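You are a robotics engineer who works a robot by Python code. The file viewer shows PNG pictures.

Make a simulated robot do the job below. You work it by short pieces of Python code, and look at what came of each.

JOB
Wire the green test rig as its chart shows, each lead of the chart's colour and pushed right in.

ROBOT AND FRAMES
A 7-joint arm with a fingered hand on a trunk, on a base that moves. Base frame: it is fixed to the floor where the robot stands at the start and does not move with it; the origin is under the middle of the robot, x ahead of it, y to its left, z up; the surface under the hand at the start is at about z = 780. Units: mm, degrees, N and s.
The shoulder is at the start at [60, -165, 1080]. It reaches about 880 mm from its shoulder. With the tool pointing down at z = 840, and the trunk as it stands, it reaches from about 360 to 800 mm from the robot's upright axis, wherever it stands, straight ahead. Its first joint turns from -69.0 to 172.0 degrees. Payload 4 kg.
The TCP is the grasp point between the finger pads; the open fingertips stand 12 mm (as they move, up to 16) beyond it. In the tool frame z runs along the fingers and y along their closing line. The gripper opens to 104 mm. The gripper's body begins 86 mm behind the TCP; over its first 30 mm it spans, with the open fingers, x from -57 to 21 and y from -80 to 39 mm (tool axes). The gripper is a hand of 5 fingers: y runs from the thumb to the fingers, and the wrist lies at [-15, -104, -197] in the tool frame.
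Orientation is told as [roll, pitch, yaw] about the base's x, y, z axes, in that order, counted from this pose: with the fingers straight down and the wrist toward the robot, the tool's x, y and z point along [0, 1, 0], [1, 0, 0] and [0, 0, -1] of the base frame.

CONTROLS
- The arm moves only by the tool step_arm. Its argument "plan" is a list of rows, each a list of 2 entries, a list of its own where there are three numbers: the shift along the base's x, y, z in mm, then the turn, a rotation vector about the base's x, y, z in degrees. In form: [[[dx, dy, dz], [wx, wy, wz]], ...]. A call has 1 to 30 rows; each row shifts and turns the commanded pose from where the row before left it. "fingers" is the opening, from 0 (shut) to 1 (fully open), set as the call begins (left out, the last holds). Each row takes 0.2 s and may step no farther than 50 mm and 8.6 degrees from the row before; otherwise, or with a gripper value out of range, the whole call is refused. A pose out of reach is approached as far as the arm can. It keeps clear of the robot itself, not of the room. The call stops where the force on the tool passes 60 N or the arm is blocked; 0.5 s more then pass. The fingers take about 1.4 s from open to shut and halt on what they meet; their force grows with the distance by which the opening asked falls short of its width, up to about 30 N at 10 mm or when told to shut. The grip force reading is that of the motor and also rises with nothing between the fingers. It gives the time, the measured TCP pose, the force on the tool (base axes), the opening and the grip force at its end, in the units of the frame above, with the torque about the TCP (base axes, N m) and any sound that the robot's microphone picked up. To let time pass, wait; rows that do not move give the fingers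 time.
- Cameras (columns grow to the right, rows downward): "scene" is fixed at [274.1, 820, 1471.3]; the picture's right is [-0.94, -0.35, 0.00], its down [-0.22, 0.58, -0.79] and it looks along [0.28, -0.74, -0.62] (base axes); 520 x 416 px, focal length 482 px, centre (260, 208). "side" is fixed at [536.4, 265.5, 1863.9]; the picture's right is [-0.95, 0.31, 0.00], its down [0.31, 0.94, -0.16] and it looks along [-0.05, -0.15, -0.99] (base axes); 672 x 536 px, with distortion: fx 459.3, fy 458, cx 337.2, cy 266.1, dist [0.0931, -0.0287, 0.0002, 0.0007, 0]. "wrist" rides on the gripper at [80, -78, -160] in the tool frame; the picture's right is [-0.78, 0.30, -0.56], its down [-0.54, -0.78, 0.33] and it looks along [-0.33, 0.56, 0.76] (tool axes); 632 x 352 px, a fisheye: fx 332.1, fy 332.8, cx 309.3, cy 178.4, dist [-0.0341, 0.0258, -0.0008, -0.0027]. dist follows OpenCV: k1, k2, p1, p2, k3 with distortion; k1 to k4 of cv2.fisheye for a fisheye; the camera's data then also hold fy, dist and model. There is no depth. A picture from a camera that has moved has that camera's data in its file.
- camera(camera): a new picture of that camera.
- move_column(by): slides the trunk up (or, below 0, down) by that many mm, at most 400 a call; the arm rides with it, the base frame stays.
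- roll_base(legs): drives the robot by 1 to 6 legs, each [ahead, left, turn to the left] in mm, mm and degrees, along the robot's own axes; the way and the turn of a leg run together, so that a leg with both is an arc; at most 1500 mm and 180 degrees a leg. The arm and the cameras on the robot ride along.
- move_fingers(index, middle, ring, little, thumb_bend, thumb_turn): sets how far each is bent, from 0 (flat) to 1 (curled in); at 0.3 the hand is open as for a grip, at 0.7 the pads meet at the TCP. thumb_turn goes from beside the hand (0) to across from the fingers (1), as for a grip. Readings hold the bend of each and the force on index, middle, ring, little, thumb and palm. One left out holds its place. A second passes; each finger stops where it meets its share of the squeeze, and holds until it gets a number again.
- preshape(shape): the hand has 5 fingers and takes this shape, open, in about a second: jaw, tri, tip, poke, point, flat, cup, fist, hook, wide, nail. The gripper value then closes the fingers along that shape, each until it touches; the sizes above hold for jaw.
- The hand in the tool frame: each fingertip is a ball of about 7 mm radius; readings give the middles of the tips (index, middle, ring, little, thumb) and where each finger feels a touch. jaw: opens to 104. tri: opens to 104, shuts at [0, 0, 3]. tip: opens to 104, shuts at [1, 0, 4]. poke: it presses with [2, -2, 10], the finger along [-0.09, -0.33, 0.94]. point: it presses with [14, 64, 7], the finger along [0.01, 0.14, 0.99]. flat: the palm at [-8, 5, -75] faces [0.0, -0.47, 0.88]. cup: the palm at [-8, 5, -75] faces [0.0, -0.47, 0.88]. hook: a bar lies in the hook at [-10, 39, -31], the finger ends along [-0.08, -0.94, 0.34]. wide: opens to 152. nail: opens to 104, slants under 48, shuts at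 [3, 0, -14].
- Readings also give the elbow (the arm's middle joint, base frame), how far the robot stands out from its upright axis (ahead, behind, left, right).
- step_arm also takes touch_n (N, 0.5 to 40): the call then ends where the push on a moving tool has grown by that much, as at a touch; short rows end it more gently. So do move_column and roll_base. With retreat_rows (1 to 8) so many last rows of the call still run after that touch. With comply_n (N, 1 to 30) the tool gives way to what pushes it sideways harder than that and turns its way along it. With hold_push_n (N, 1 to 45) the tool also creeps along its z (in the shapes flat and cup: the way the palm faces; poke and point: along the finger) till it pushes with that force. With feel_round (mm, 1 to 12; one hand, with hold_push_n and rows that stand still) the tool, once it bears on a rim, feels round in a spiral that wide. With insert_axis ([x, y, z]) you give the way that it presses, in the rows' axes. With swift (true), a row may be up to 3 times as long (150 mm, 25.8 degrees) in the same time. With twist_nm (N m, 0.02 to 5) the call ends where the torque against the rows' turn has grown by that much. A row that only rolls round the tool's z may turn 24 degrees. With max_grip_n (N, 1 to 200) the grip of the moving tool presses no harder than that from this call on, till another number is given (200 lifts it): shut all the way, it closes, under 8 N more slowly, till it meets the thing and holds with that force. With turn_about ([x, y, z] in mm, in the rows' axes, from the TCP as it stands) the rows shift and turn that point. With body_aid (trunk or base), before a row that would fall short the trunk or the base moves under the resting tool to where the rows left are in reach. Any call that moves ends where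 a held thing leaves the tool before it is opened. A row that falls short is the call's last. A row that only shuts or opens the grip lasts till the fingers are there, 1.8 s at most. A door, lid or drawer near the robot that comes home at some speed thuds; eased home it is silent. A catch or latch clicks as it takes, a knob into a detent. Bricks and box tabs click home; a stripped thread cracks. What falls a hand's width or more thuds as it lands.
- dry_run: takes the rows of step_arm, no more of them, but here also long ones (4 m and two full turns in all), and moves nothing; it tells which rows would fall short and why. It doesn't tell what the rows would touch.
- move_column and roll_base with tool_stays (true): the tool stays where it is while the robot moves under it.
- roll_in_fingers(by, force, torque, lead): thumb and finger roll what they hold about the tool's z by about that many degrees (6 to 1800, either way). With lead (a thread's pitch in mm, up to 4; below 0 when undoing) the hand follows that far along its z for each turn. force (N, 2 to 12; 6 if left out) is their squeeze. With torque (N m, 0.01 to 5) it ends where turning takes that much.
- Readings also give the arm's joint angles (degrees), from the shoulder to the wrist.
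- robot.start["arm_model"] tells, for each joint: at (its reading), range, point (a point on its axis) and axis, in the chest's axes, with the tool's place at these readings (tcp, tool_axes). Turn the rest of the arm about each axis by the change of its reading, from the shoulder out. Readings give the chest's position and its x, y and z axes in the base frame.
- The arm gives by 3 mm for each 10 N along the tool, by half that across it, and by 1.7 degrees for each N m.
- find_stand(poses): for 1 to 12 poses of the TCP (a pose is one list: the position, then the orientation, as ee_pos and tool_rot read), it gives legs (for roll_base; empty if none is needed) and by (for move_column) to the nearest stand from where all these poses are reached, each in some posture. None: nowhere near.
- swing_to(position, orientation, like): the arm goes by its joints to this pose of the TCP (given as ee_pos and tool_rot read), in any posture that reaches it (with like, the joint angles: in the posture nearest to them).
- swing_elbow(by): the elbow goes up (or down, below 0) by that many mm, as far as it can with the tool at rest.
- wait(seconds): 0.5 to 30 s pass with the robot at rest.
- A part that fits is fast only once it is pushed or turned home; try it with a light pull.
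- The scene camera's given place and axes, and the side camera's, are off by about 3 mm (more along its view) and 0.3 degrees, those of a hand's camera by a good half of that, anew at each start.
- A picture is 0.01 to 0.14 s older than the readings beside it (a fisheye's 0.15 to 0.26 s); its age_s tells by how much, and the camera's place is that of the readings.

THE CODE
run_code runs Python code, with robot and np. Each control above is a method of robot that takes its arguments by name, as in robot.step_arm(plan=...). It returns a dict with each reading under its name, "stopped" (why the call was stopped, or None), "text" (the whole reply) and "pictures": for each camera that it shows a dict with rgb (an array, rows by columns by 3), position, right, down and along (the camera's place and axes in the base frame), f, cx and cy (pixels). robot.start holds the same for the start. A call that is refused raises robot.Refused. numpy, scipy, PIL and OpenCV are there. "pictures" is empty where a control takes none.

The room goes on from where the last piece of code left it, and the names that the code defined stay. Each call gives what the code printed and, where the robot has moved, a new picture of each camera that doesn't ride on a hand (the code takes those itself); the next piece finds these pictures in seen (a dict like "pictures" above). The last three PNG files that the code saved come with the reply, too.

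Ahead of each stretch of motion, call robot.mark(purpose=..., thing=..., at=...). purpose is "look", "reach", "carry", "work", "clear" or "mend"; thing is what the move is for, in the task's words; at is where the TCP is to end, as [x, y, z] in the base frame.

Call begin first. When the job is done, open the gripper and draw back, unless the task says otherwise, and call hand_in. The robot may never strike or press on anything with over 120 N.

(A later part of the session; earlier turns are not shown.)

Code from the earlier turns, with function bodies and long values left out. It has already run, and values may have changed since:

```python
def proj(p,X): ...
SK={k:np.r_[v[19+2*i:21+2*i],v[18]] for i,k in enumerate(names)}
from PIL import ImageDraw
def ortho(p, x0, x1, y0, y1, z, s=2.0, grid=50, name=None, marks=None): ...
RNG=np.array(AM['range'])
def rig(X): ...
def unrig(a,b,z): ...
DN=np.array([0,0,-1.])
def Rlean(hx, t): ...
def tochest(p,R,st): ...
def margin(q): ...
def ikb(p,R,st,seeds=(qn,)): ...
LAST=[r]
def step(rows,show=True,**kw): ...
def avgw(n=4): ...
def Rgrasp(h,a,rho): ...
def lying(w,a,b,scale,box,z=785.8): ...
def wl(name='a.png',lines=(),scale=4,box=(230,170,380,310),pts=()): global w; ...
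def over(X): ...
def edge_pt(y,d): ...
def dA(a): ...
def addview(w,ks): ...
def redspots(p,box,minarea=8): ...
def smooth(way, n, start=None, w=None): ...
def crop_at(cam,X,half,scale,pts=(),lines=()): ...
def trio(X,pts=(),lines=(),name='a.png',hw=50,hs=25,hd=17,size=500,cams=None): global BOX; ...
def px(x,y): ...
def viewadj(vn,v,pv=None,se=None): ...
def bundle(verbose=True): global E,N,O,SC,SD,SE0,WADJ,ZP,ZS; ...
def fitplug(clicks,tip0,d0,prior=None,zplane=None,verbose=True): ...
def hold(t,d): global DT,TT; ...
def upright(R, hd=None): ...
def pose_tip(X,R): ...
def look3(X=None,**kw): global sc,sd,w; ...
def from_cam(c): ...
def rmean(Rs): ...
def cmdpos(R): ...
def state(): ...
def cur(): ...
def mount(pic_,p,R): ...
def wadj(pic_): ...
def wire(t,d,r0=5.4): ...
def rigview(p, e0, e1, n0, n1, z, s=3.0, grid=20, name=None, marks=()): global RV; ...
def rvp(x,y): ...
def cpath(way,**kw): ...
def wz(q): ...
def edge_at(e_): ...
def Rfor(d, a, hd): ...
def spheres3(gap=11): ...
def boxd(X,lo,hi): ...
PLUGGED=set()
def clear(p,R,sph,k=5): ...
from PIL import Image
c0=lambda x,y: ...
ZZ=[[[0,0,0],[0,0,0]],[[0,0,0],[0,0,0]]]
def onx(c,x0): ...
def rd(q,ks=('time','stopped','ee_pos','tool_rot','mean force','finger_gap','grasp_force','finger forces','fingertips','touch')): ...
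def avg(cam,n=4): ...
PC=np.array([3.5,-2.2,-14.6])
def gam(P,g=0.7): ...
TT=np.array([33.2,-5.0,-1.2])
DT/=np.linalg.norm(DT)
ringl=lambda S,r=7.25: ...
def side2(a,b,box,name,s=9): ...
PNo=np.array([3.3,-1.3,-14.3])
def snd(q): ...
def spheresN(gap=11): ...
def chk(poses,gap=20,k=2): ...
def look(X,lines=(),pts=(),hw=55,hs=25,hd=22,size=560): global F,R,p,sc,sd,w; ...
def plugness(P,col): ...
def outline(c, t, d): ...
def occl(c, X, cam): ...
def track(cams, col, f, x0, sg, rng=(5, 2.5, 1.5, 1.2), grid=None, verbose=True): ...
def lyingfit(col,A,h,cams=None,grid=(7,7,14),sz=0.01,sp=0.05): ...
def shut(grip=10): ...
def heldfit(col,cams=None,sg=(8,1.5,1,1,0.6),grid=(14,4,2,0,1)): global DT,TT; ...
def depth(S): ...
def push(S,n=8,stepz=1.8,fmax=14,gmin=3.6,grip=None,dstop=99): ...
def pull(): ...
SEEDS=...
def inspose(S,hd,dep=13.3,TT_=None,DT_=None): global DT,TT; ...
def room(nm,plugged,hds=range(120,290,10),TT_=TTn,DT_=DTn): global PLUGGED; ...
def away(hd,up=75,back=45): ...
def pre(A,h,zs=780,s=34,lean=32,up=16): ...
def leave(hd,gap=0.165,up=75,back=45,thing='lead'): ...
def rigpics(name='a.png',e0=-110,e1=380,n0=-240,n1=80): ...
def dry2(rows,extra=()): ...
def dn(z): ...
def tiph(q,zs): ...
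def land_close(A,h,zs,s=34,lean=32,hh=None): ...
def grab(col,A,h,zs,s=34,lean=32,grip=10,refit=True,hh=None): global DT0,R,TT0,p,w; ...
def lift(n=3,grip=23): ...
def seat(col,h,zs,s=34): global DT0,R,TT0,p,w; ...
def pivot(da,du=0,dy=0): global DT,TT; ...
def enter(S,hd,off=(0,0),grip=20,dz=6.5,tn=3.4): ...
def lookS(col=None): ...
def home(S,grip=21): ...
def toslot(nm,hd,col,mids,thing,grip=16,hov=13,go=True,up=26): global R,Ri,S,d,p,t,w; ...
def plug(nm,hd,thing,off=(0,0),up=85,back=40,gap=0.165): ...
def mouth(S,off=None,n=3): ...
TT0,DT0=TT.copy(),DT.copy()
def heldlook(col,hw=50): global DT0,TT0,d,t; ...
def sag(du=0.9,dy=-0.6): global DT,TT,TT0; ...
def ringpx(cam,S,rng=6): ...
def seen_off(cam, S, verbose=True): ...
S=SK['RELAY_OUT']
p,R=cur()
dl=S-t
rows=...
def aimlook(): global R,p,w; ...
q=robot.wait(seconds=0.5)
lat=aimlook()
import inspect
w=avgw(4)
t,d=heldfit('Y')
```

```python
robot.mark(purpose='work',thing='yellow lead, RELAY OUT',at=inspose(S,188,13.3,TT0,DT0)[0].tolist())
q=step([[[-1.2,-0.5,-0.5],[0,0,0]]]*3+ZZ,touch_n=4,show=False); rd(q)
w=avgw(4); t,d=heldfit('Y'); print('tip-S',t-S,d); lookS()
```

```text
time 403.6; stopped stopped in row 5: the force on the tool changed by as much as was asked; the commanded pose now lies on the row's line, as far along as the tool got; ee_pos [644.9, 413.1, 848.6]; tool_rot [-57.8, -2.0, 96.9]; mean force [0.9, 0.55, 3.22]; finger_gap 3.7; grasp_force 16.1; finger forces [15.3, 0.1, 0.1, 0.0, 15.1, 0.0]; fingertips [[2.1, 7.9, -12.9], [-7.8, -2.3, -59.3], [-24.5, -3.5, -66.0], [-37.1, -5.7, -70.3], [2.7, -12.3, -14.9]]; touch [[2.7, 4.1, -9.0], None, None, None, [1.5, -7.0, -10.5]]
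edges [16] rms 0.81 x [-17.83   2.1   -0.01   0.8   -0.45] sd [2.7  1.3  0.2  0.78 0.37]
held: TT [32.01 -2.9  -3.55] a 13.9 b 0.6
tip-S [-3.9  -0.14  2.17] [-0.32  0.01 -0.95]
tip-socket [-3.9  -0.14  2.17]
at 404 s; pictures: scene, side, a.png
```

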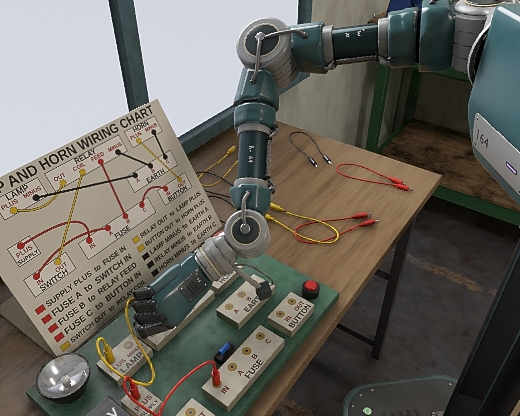

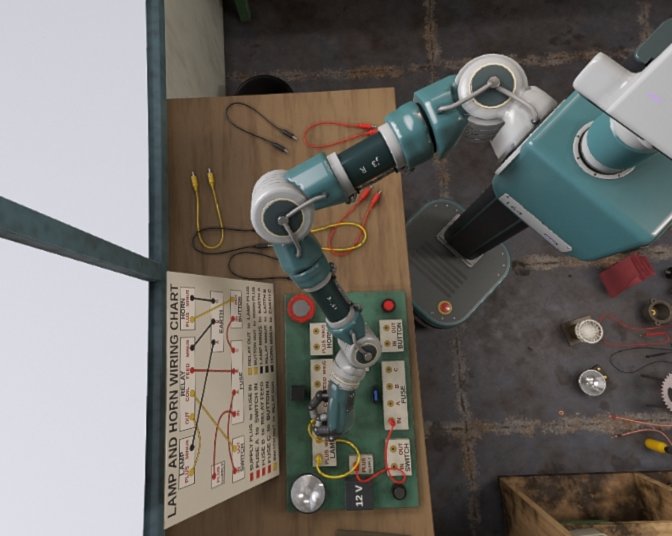

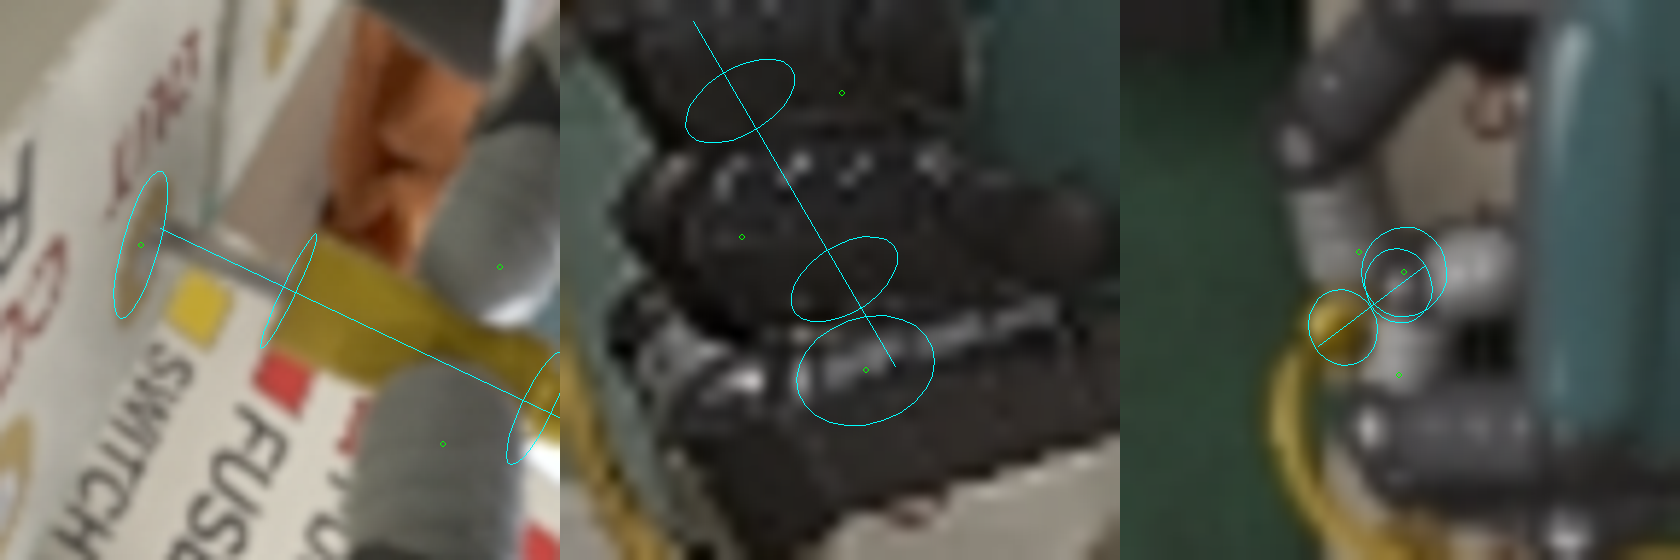

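```python
w=avgw(8); c=proj(w,S)[0]; print(c,w['position'],S-w['position'])
G=gam(w,0.7)['rgb']; I=Image.fromarray(G).crop((int(c[0])-22,int(c[1])-22,int(c[0])+38,int(c[1])+28)).resize((1200,1000),Image.BICUBIC)
d_=ImageDraw.Draw(I)
for v,cl in (([5,0,0],'red'),([0,5,0],'lime'),([0,0,5],'blue')):
    a=(proj(w,S)[0]-[int(c[0])-22,int(c[1])-22]+0.5)*20; b=(proj(w,S+v)[0]-[int(c[0])-22,int(c[1])-22]+0.5)*20; d_.line([tuple(a),tuple(b)],fill=cl)
I.save('a.png'); print(state()['parts'])
```

```text
[251.83 214.58] [477.44 312.87 863.58] [151.32  95.74 -44.03]
(array([644.9, 413.1, 848.6]), array([643.97, 412.95, 845.91]), array([644.72, 412.54, 846.54]))
at 404 s; pictures: a.png
```

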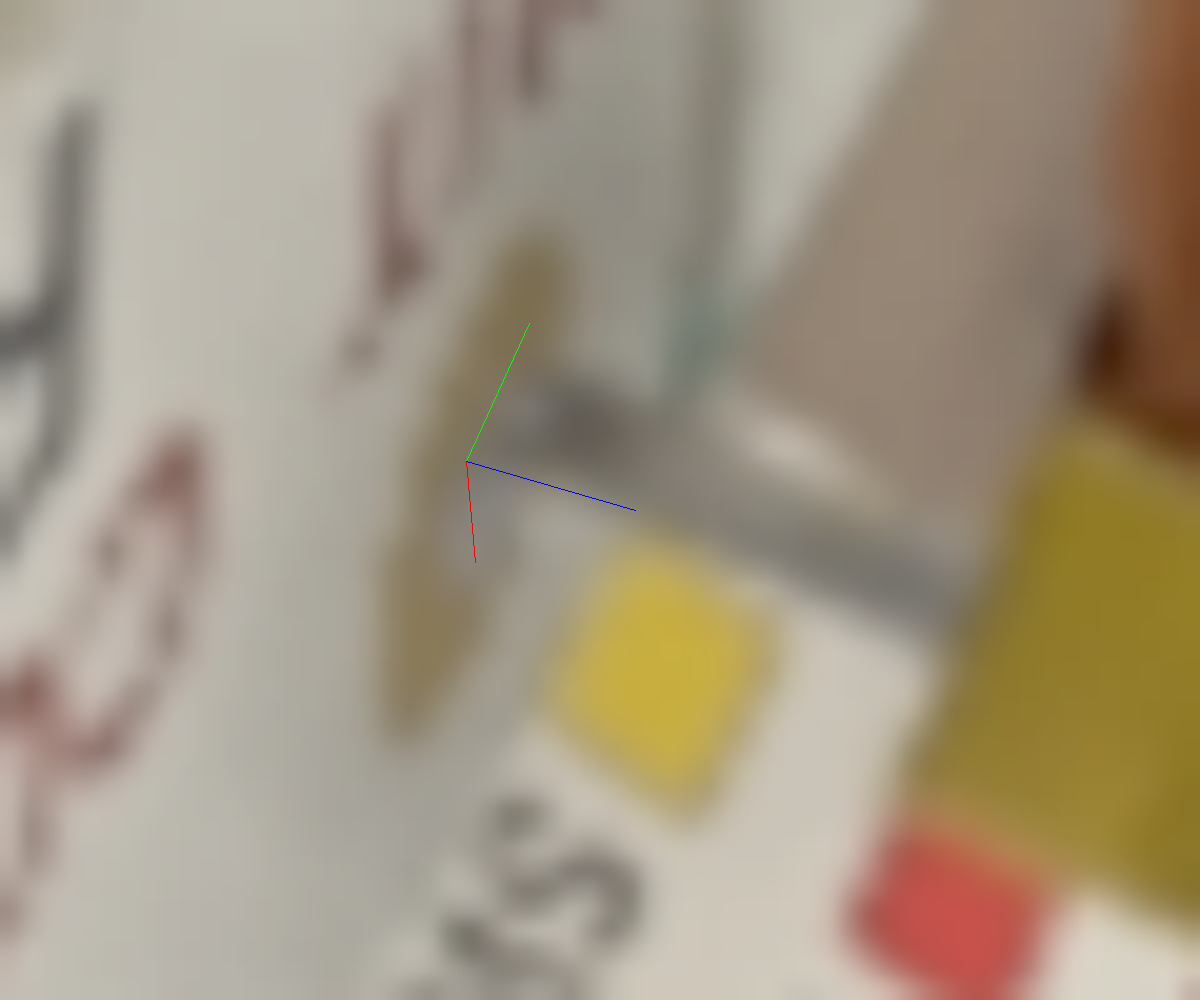

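```python
def zoomS(name='a.png',k=20):
    global w
    w=avgw(6); c=proj(w,S)[0]; o=np.array([int(c[0])-22,int(c[1])-22])
    G=gam(w,0.7)['rgb']; I=Image.fromarray(G).crop((o[0],o[1],o[0]+70,o[1]+50)).resize((70*k,50*k),Image.BICUBIC)
    d_=ImageDraw.Draw(I); uv,sc_=ringpx(w,S); sh=uv-c
    for v,cl in (([5,0,0],'red'),([0,5,0],'lime'),([0,0,5],'blue')):
        a=(proj(w,S)[0]+sh-o+0.5)*k; b=(proj(w,S+v)[0]+sh-o+0.5)*k; d_.line([tuple(a),tuple(b)],fill=cl)
    I.save(name)
q=step([[[-0.4,-1.0,0.0],[0,0,0]]]*3+ZZ,show=False); rd(q)
zoomS(); t,d=heldfit('Y'); print('tip-S',t-S,d)
```

```text
time 405.1; stopped None; ee_pos [643.3, 409.0, 846.8]; tool_rot [-57.9, -1.9, 96.8]; mean force [0.61, 1.27, 2.21]; finger_gap 3.8; grasp_force 12.5; finger forces [14.7, 0.0, 0.1, 0.1, 14.3, 0.1]; fingertips [[4.3, 8.4, -12.4], [-7.8, -2.3, -59.3], [-24.5, -3.5, -66.0], [-37.1, -5.7, -70.3], [1.8, -12.0, -15.3]]; touch [[4.3, 4.2, -8.9], None, None, None, [2.4, -7.9, -9.3]]
edges [16] rms 0.69 x [-12.71   1.29   0.54   0.8   -0.7 ] sd [2.71 1.29 0.24 0.78 0.37]
held: TT [31.73 -3.62 -0.67] a 19.0 b -0.3
tip-S [-2.42 -4.08  0.47] [-0.23  0.   -0.97]
at 405 s; pictures: scene, side, a.png
```

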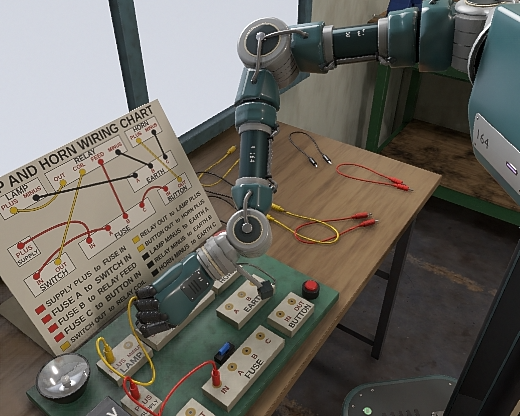

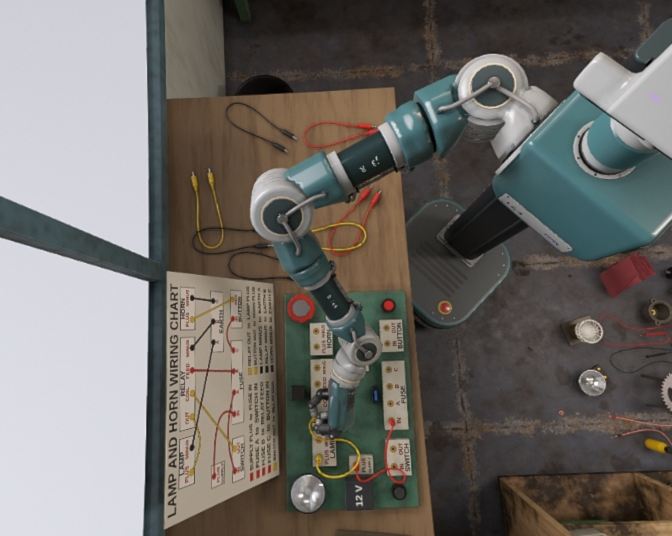

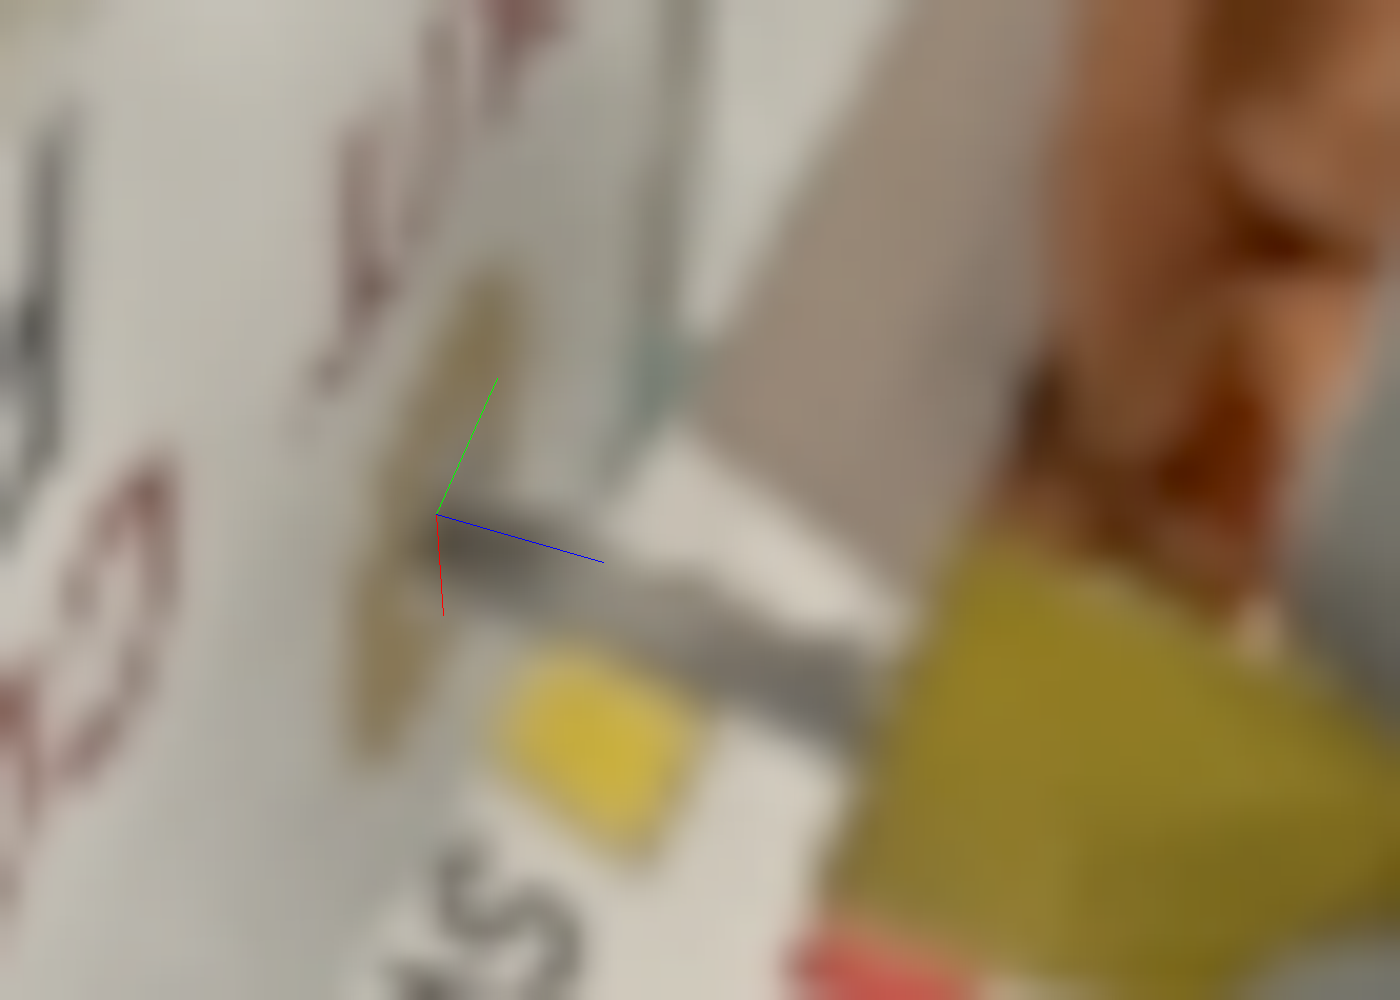

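```python
q=step([[[0.0,1.0,-0.6],[0,0,0]],[[-0.3,0.4,-1.0],[0,0,0]]]+ZZ,show=False); rd(q)
zoomS(); t,d=heldfit('Y'); print('tip-S',t-S,d)
```

```text
time 406.3; stopped None; ee_pos [643.1, 410.8, 844.2]; tool_rot [-57.9, -1.9, 96.8]; mean force [0.61, 0.26, 1.07]; finger_gap 4.0; grasp_force 8.4; finger forces [10.2, 0.0, 0.0, 0.0, 10.7, 0.0]; fingertips [[4.3, 8.4, -12.4], [-7.8, -2.3, -59.3], [-24.5, -3.5, -66.0], [-37.1, -5.7, -70.3], [1.8, -12.0, -15.3]]; touch [[3.0, 4.5, -9.3], None, None, None, [1.9, -6.6, -10.2]]
edges [17] rms 0.81 x [-16.52   1.9   -0.43   1.23  -0.56] sd [2.71 1.28 0.21 0.77 0.36]
held: TT [31.2  -3.13 -2.59] a 15.2 b 0.4
tip-S [-3.77 -2.34 -0.57] [-0.29  0.   -0.96]
at 406 s; pictures: scene, side, a.png
```

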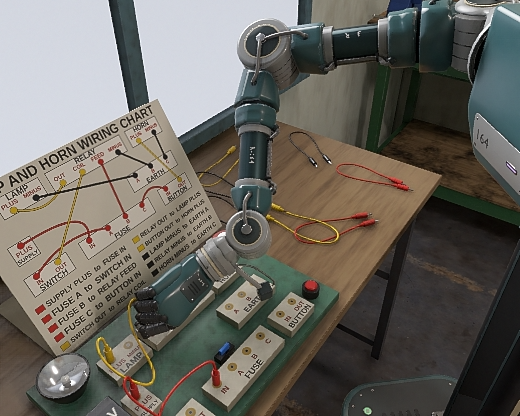

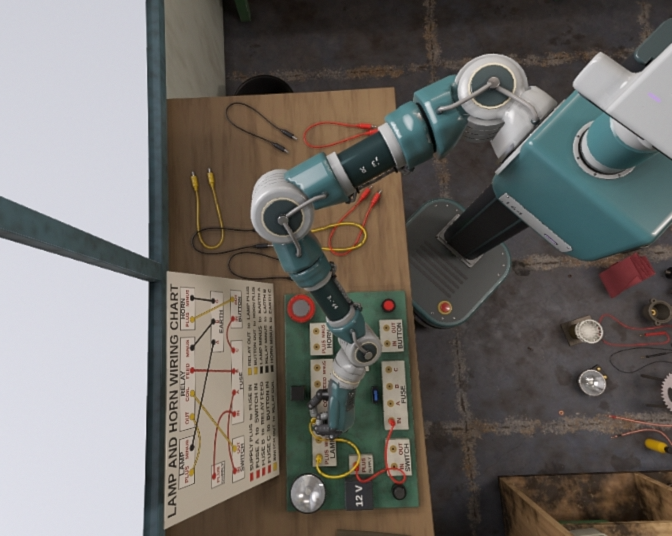

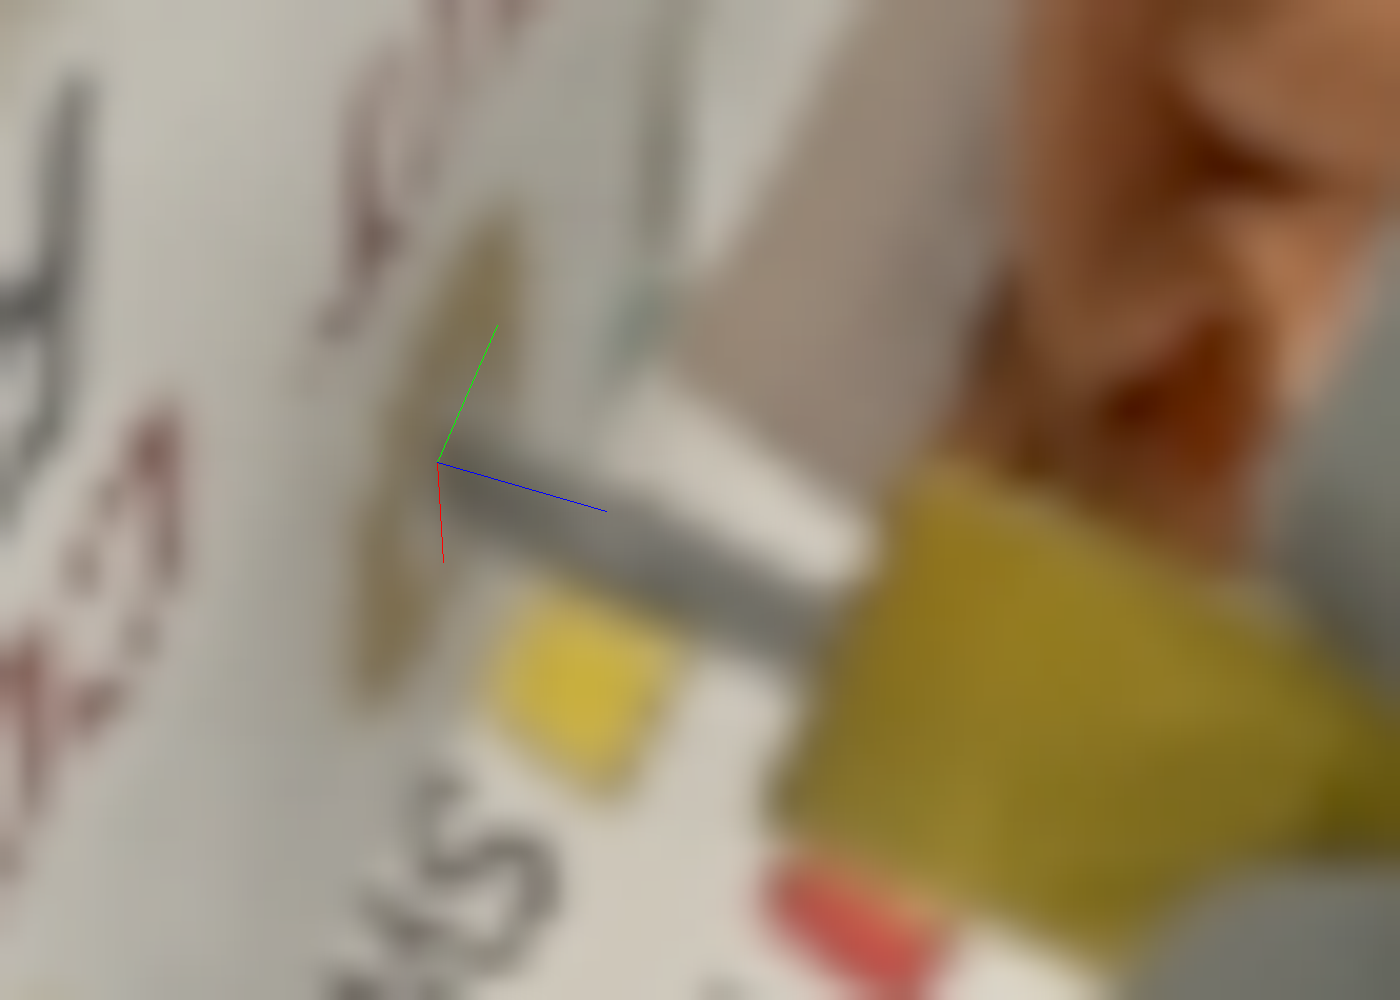

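```python
p,R=cur(); print(p,'upright pinch at',S-R@TT0,'pinch-S',p+R@PC-S)
q=step([[[-0.6,0,-1.0],[0,0,0]],[[-1.2,-0.1,-0.8],[0,0,0]],[[-1.2,-0.1,-0.6],[0,0,0]]]+ZZ,show=False,max_grip_n=20); rd(q)
zoomS(); t,d=heldfit('Y'); print('tip-S',t-S,d); p,R=cur(); print('pinch-S',p+R@PC-S)
```

```text
[643.35 410.75 844.13] upright pinch at [639.49 412.65 846.48] pinch-S [ 0.74 -1.9  29.29]
time 407.8; stopped None; ee_pos [640.5, 410.8, 843.4]; tool_rot [-57.8, -2.0, 96.9]; mean force [1.13, 0.46, 2.37]; finger_gap 3.5; grasp_force 20.0; finger forces [17.2, 0.1, 0.0, 0.0, 16.1, 0.1]; fingertips [[4.3, 8.4, -12.4], [-7.8, -2.3, -59.3], [-24.5, -3.5, -66.0], [-37.1, -5.7, -70.3], [2.6, -11.4, -14.0]]; touch [[2.7, 3.4, -8.3], None, None, None, [1.8, -6.5, -9.0]]
edges [13] rms 0.73 x [-12.22   0.78   0.08   1.24  -0.98] sd [2.73 1.27 0.24 0.78 0.38]
held: TT [30.97 -4.19 -0.2 ] a 19.5 b -0.8
tip-S [-4.41 -3.31 -2.62] [-0.22 -0.01 -0.98]
pinch-S [-2.13 -2.11 28.35]
at 408 s; pictures: scene, side, a.png
```

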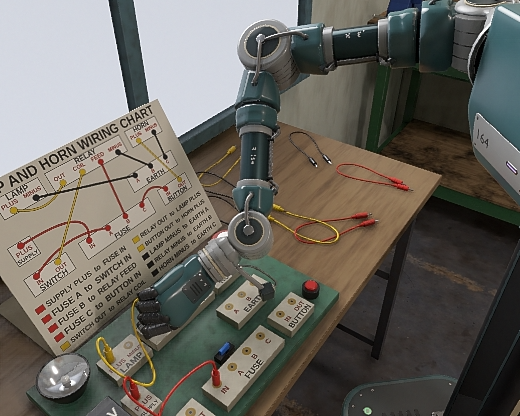

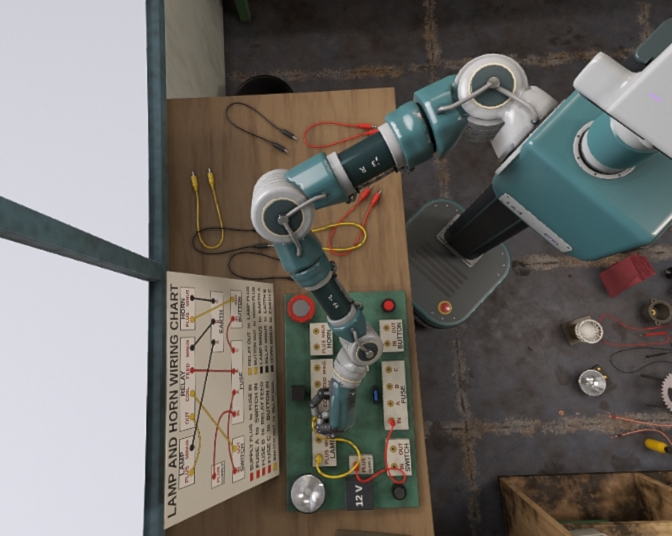

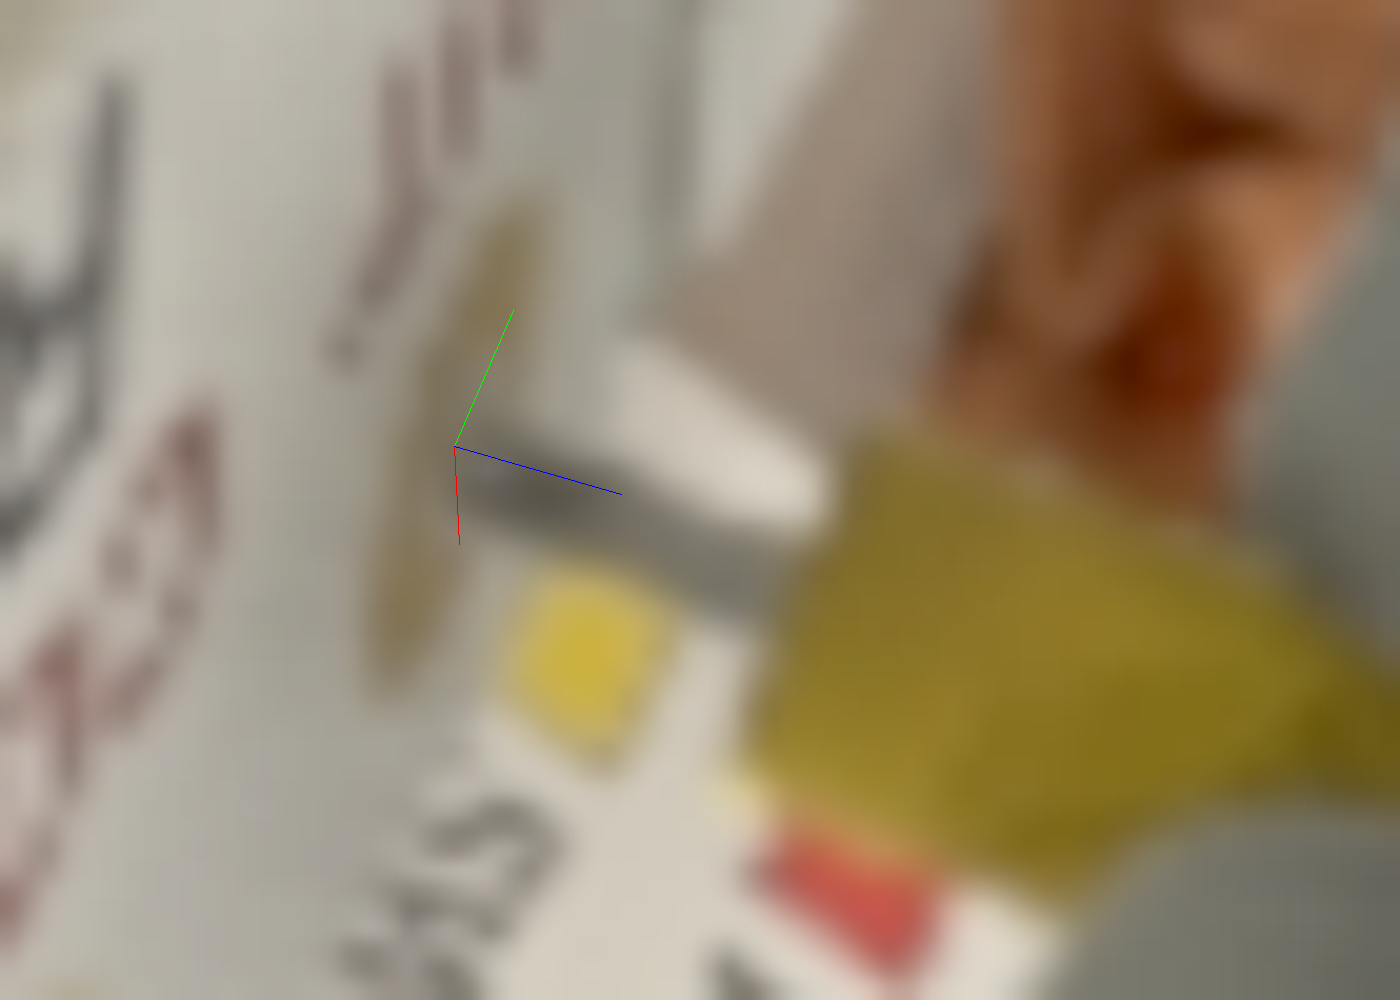

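```python
p,R=cur(); hold(S-[0,0,3.3],DN)
q=step([[[0,1.2,-0.8],[0,0,0]],[[0,0.6,-1.2],[0,0,0]]]+ZZ,show=False); rd(q); print(depth(S))
if q['finger_gap']>3 and q['mean force'][2]<6: r_=home(S,grip=20)
```

```text
time 408.7; stopped None; ee_pos [640.5, 411.9, 842.5]; tool_rot [-57.9, -2.1, 97.0]; mean force [0.32, 1.0, 3.9]; finger_gap 3.5; grasp_force 20.3; finger forces [17.9, 0.0, 0.0, 0.0, 17.0, 0.1]; fingertips [[4.3, 8.4, -12.4], [-7.8, -2.3, -59.3], [-24.5, -3.5, -66.0], [-37.1, -5.7, -70.3], [2.4, -11.2, -15.2]]; touch [[4.3, 3.5, -9.7], None, None, None, [2.3, -7.0, -8.8]]
4.701004147689332
  depth 6.4 [0.43, 0.23, 4.54] 3.5 17.9 17.7 []
  depth 7.2 [-0.83, -0.14, 6.56] 3.8 19.0 18.9 []
  depth 7.6 [-0.34, -1.51, 9.62] 4.1 18.6 19.6 []
  depth 9.0 [-0.73, -1.62, 13.05] 4.3 19.4 20.7 []
  depth 10.9 [-1.25, -0.01, 11.05] 4.2 20.2 20.8 []
  depth 13.9 [-0.19, 0.21, 9.88] 4.5 20.5 20.3 []
  depth 16.3 [-1.09, -0.28, 10.79] 4.6 20.6 20.9 [('heard', 'snap')]
snap
pull [-2.66, 1.08, -4.54] 3.3 []
at 416 s; pictures: scene, side
```

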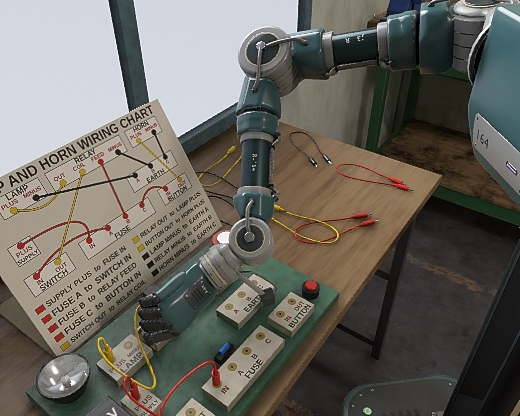

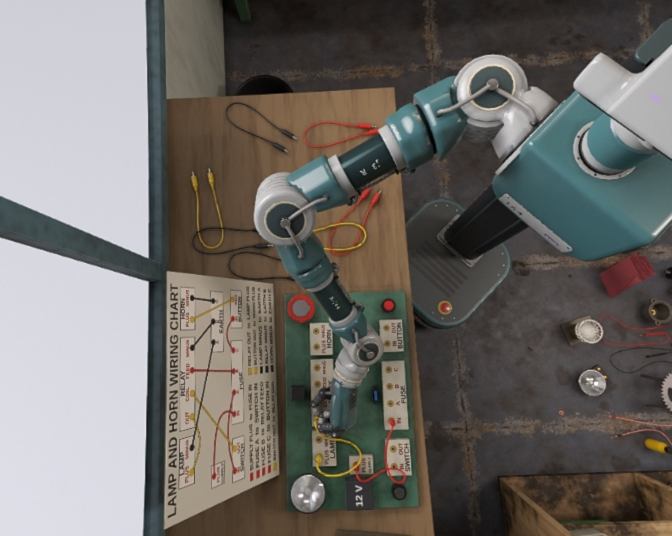

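```python
PLUGGED.add('RELAY_OUT'); leave(188,thing='yellow lead, RELAY OUT',up=95,back=50); rigpics('a.png')
sd=avg('side',4); ortho(sd,230,800,-330,200,786,s=2.2,name='b.png')
sc=avg('scene',4); ortho(sc,230,800,-330,200,786,s=2.2,name='c.png')
```

```text
left [0.5, 0.7, 0.2] [0.0, 0.1, 0.1, 0.0, 0.0, 0.1] []
at 419 s; pictures: scene, side, a.png, b.png, c.png
```

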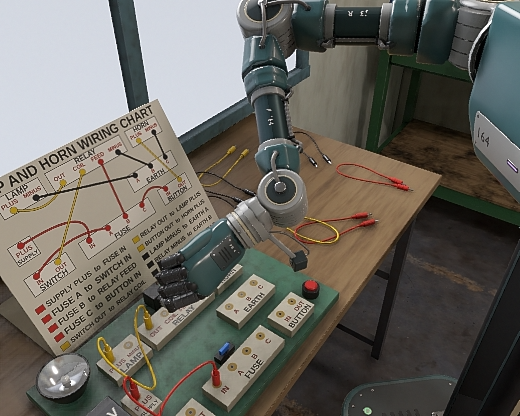

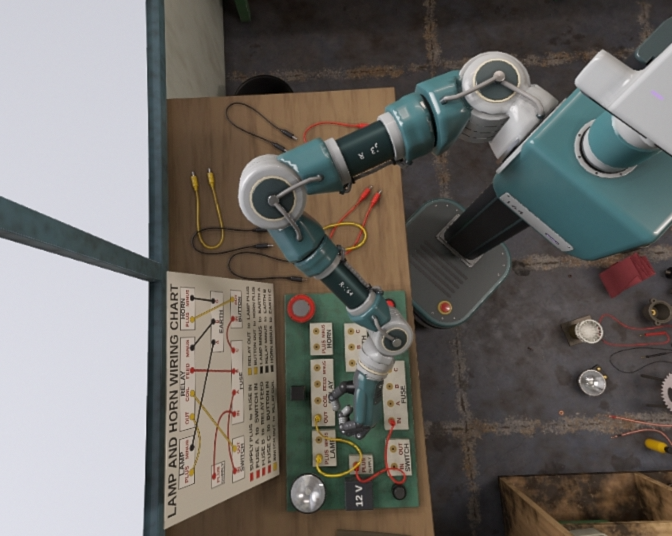

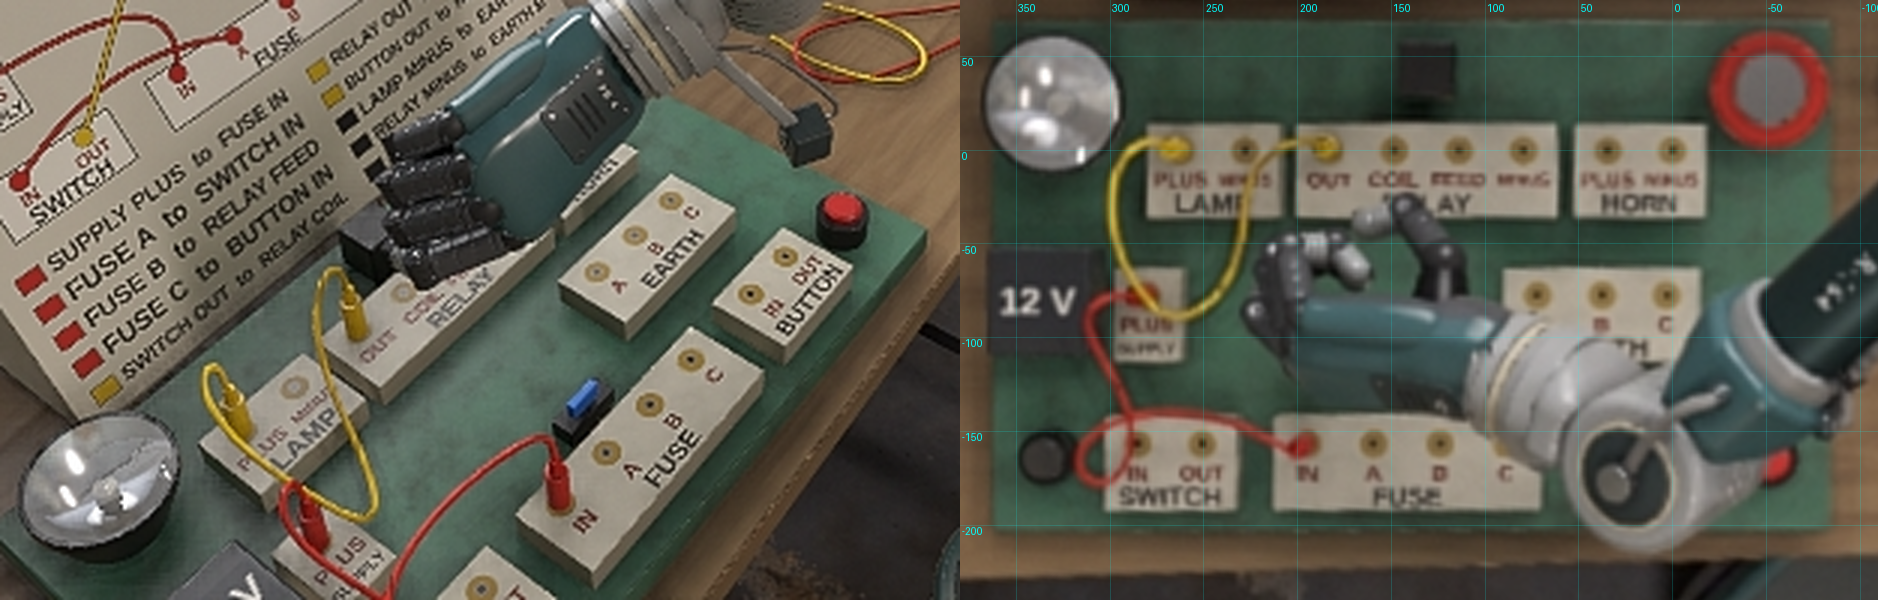

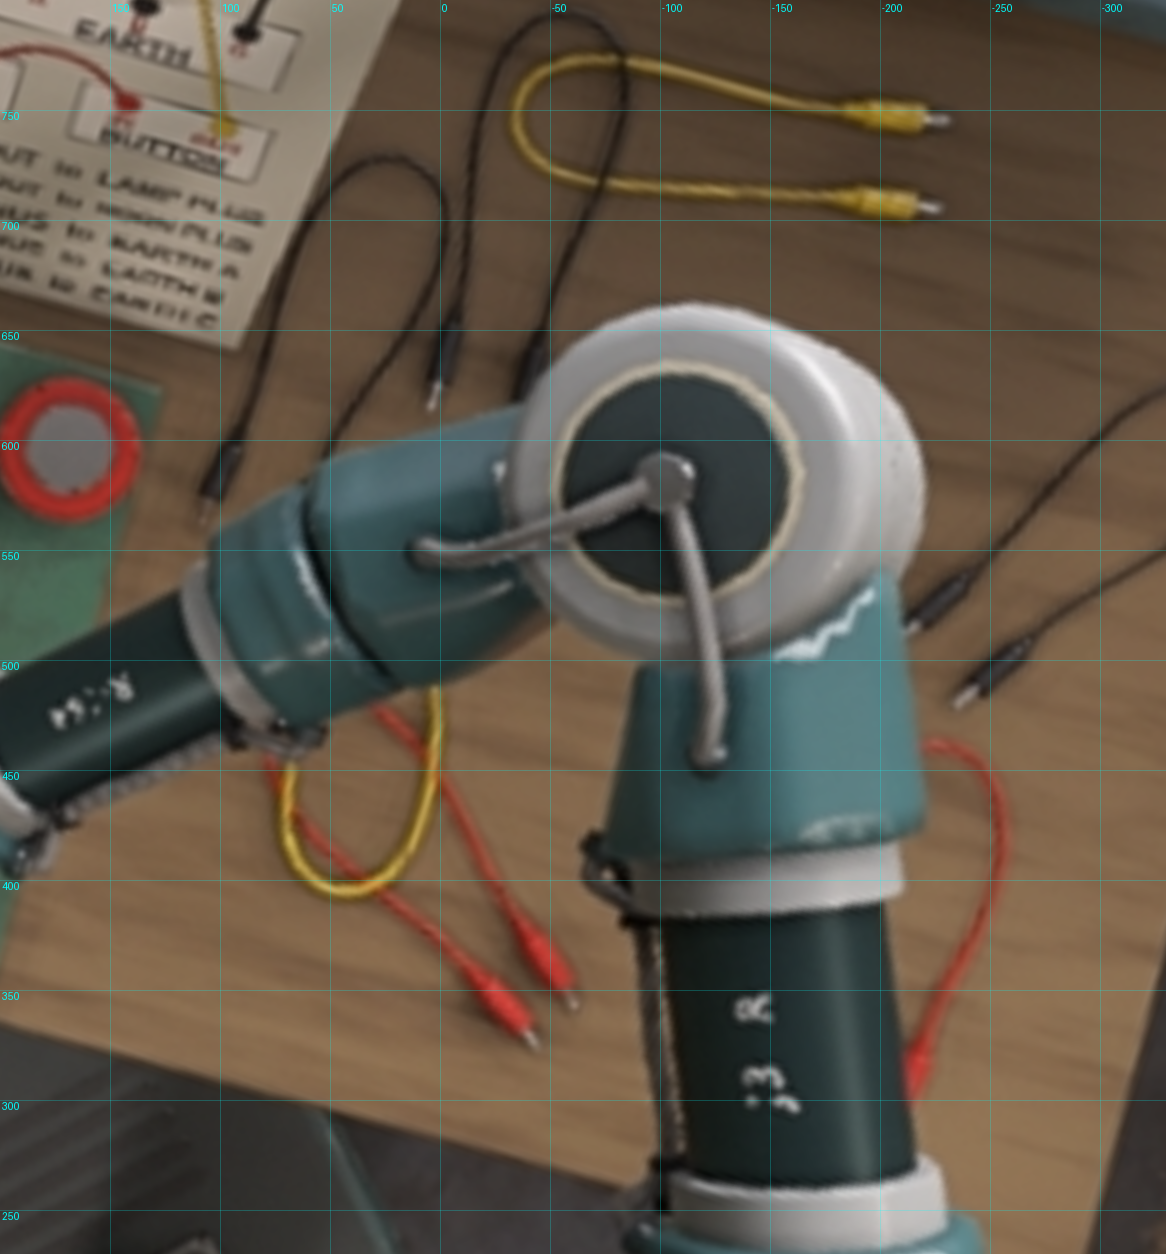

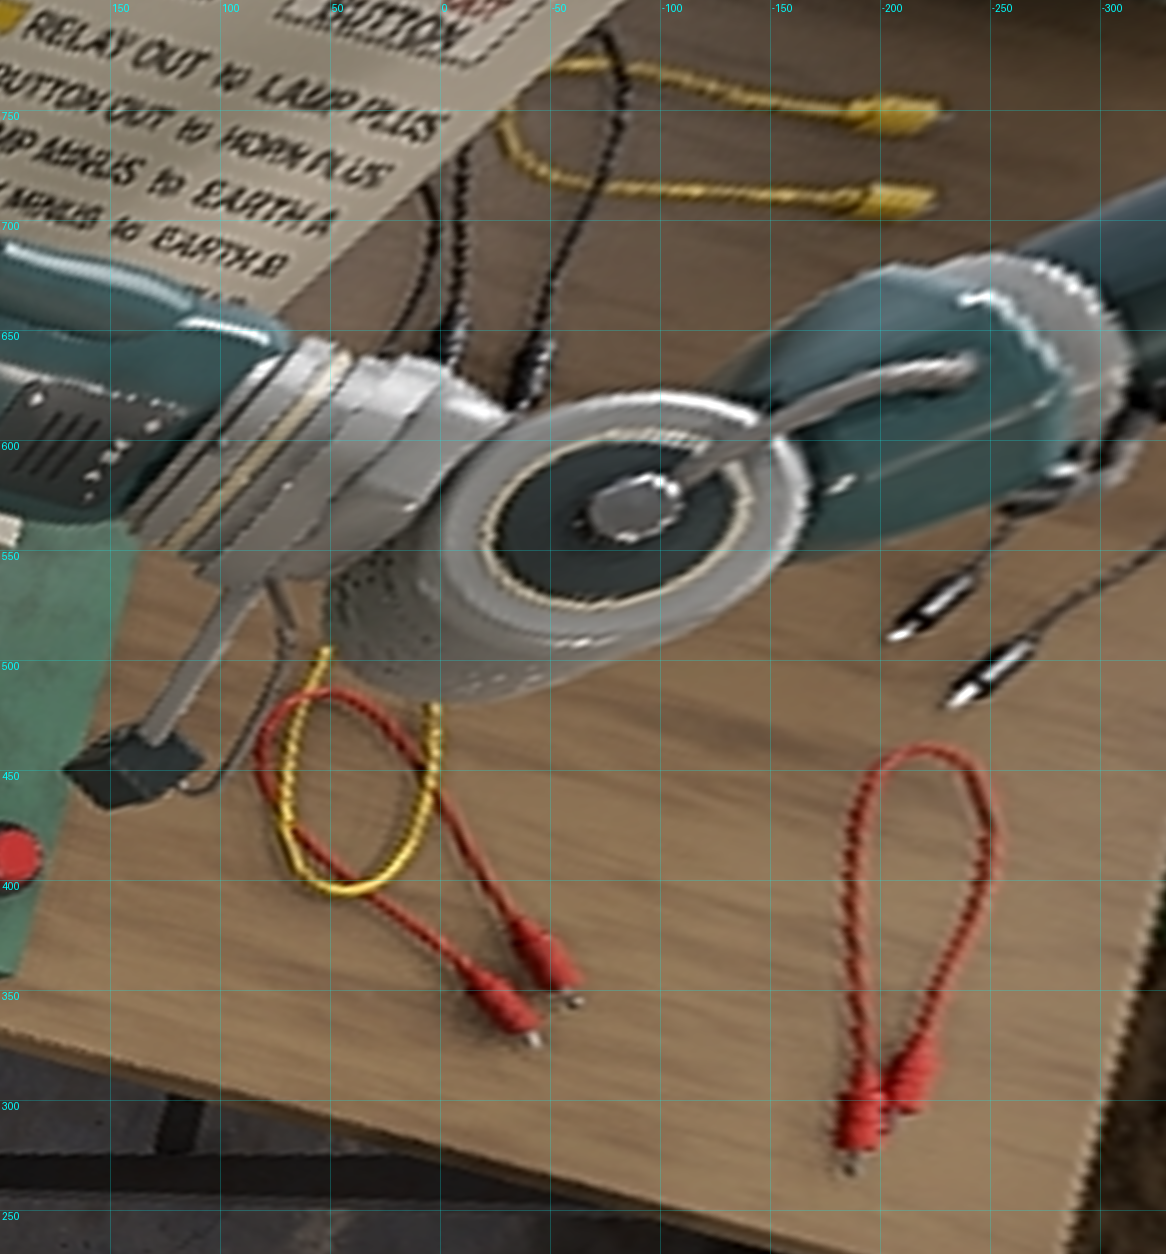

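```python
print([ (j['range']) for j in robot.start['arm_model']['joints']] if 'joints' in robot.start['arm_model'] else robot.start['arm_model'].keys())
print(SEEDS); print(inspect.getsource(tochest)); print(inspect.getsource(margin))
st=LAST[0]
spots={'R2a':([369,-45,0],780),'R4a':([315,-216,0],780),'tblA':(unrig(-150,-80,0),780),'tblB':(unrig(-250,-80,0),780),'EARTH':(unrig(38,-90,0),819.4),'BUTTON':(unrig(15,-170,0),819.4),'FUSE':(unrig(100,-170,0),819.4),'Y3':([709,-193,0],780)}
for nm,(G,zs) in spots.items():
    out=[]
    for h in range(100,320,15):
        Rg=Rlean(h,32); pg=np.r_[G[:2],zs+9]-Rg@PNo
        out.append('%d:%.0f'%(h,ikb(pg,Rg,st,SEEDS)[1]))
    print(nm,' '.join(out))
for nm in ['SWITCH_IN','FUSE_A','LAMP_MINUS','SWITCH_OUT']:
    print(nm,[(a,b) for a,b,c,d_ in room(nm,PLUGGED)])
```

```text
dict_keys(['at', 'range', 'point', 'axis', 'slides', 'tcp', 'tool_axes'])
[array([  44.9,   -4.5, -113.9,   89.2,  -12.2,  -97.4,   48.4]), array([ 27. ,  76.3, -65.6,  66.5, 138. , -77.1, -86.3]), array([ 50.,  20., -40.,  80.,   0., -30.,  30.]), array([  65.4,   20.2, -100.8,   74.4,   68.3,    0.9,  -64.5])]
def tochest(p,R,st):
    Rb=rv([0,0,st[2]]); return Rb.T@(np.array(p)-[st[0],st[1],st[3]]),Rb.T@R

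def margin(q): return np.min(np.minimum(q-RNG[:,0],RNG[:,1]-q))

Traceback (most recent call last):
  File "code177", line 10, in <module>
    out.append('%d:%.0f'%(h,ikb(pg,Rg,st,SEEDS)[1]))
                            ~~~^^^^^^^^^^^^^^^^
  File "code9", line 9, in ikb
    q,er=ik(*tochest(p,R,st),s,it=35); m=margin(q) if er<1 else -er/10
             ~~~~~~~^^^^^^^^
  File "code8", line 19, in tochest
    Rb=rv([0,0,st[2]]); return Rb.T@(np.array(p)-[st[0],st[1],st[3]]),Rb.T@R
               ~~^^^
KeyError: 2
at 419 s; pictures: none, as the robot has not moved
```

```python
def stand():
    q=LAST[0]; return list(q['robot x, y, heading'])+[q['chest position'][2]]
print(RNG); st=stand(); print(st)
for nm,(G,zs) in spots.items():
    out=[]
    for h in range(100,320,15):
        Rg=Rlean(h,32); pg=np.r_[G[:2],zs+9]-Rg@PNo
        out.append('%d:%.0f'%(h,ikb(pg,Rg,st,SEEDS)[1]))
    print(nm,' '.join(out))
for nm in ['SWITCH_IN','FUSE_A','LAMP_MINUS','SWITCH_OUT']:
    print(nm,[(a,b) for a,b,c,d_ in room(nm,PLUGGED)])
```

```text
[[ -66.  170.]
 [ -23.  147.]
 [-147.  147.]
 [   2.  144.]
 [-164.  164.]
 [-115.  115.]
 [-172.  172.]]
[87.4, 117.6, 28.2, 1224.1]
R2a 100:-4 115:-7 130:3 145:30 160:33 175:17 190:34 205:37 220:37 235:36 250:34 265:29 280:24 295:20 310:16
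R4a 100:5 115:10 130:11 145:50 160:49 175:49 190:43 205:30 220:41 235:37 250:31 265:26 280:21 295:17 310:14
tblA 100:17 115:21 130:26 145:32 160:37 175:43 190:48 205:46 220:38 235:31 250:33 265:29 280:25 295:23 310:22
tblB 100:19 115:15 130:28 145:32 160:22 175:35 190:44 205:46 220:42 235:35 250:29 265:25 280:22 295:19 310:16
EARTH 100:23 115:26 130:32 145:38 160:46 175:54 190:50 205:38 220:29 235:30 250:21 265:16 280:12 295:11 310:11
BUTTON 100:15 115:17 130:20 145:26 160:32 175:39 190:47 205:48 220:38 235:29 250:23 265:26 280:20 295:16 310:14
FUSE 100:27 115:28 130:32 145:37 160:44 175:53 190:51 205:43 220:33 235:24 250:23 265:14 280:8 295:6 310:5
Y3 100:56 115:40 130:-0 145:-3 160:-7 175:-10 190:-10 205:-10 220:-9 235:-7 250:-4 265:-2 280:19 295:23 310:26
SWITCH_IN [(120, 12.1), (130, 11.0), (140, 10.2), (150, 10.0), (160, 10.1), (170, 10.6), (180, 11.5), (190, 12.1), (200, 12.1), (210, 12.1), (220, 4.1), (230, 4.1), (240, 6.0), (250, 5.9), (260, 10.3), (270, 4.1), (280, -4.7)]
FUSE_A [(120, 0.6), (130, -4.5), (140, -7.2), (150, -7.7), (160, -3.4), (170, 0.7), (180, 4.8), (190, 9.3), (200, 12.1), (210, 11.8), (220, 1.3), (230, -1.5), (240, 10.3), (250, 5.8), (260, 4.4), (270, 4.1), (280, 4.1)]
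LAMP_MINUS [(120, 1.1), (130, -3.5), (140, -6.8), (150, -7.3), (160, -3.6), (170, -0.3), (180, -3.1), (190, -9.6), (200, -10.0), (210, -10.5), (220, -4.3), (230, 3.4), (240, 10.2), (250, 9.1), (260, -4.0), (270, -23.3), (280, -39.0)]
SWITCH_OUT [(120, 12.1), (130, 12.1), (140, 12.1), (150, 12.1), (160, 12.1), (170, 10.5), (180, 4.5), (190, -0.9), (200, -8.6), (210, -10.0), (220, -3.0), (230, 4.0), (240, 5.8), (250, 4.1), (260, 4.4), (270, 4.1), (280, 1.0)]
at 419 s; pictures: none, as the robot has not moved
```

```python
w=avgw(4); sd=avg('side',6); sc=avg('scene',4)
Image.fromarray(gam(w,0.8)['rgb']).resize((1896,1056),Image.BICUBIC).save('a.png')
rigview(sd,150,400,-240,-40,822,s=5,grid=20,name='b.png',marks=[SK['SWITCH_IN'],SK['SWITCH_OUT']])
print(proj(sc,SK['SWITCH_IN']),proj(w,SK['SWITCH_IN']),sd['position'],rig(sd['position']))
```

```text
[[172.66 431.44]] [[231.79  -8.37]] [ 536.91  267.02 1863.71] [  22.65  -48.45 1863.71]
at 419 s; pictures: scene, side, a.png, b.png
```

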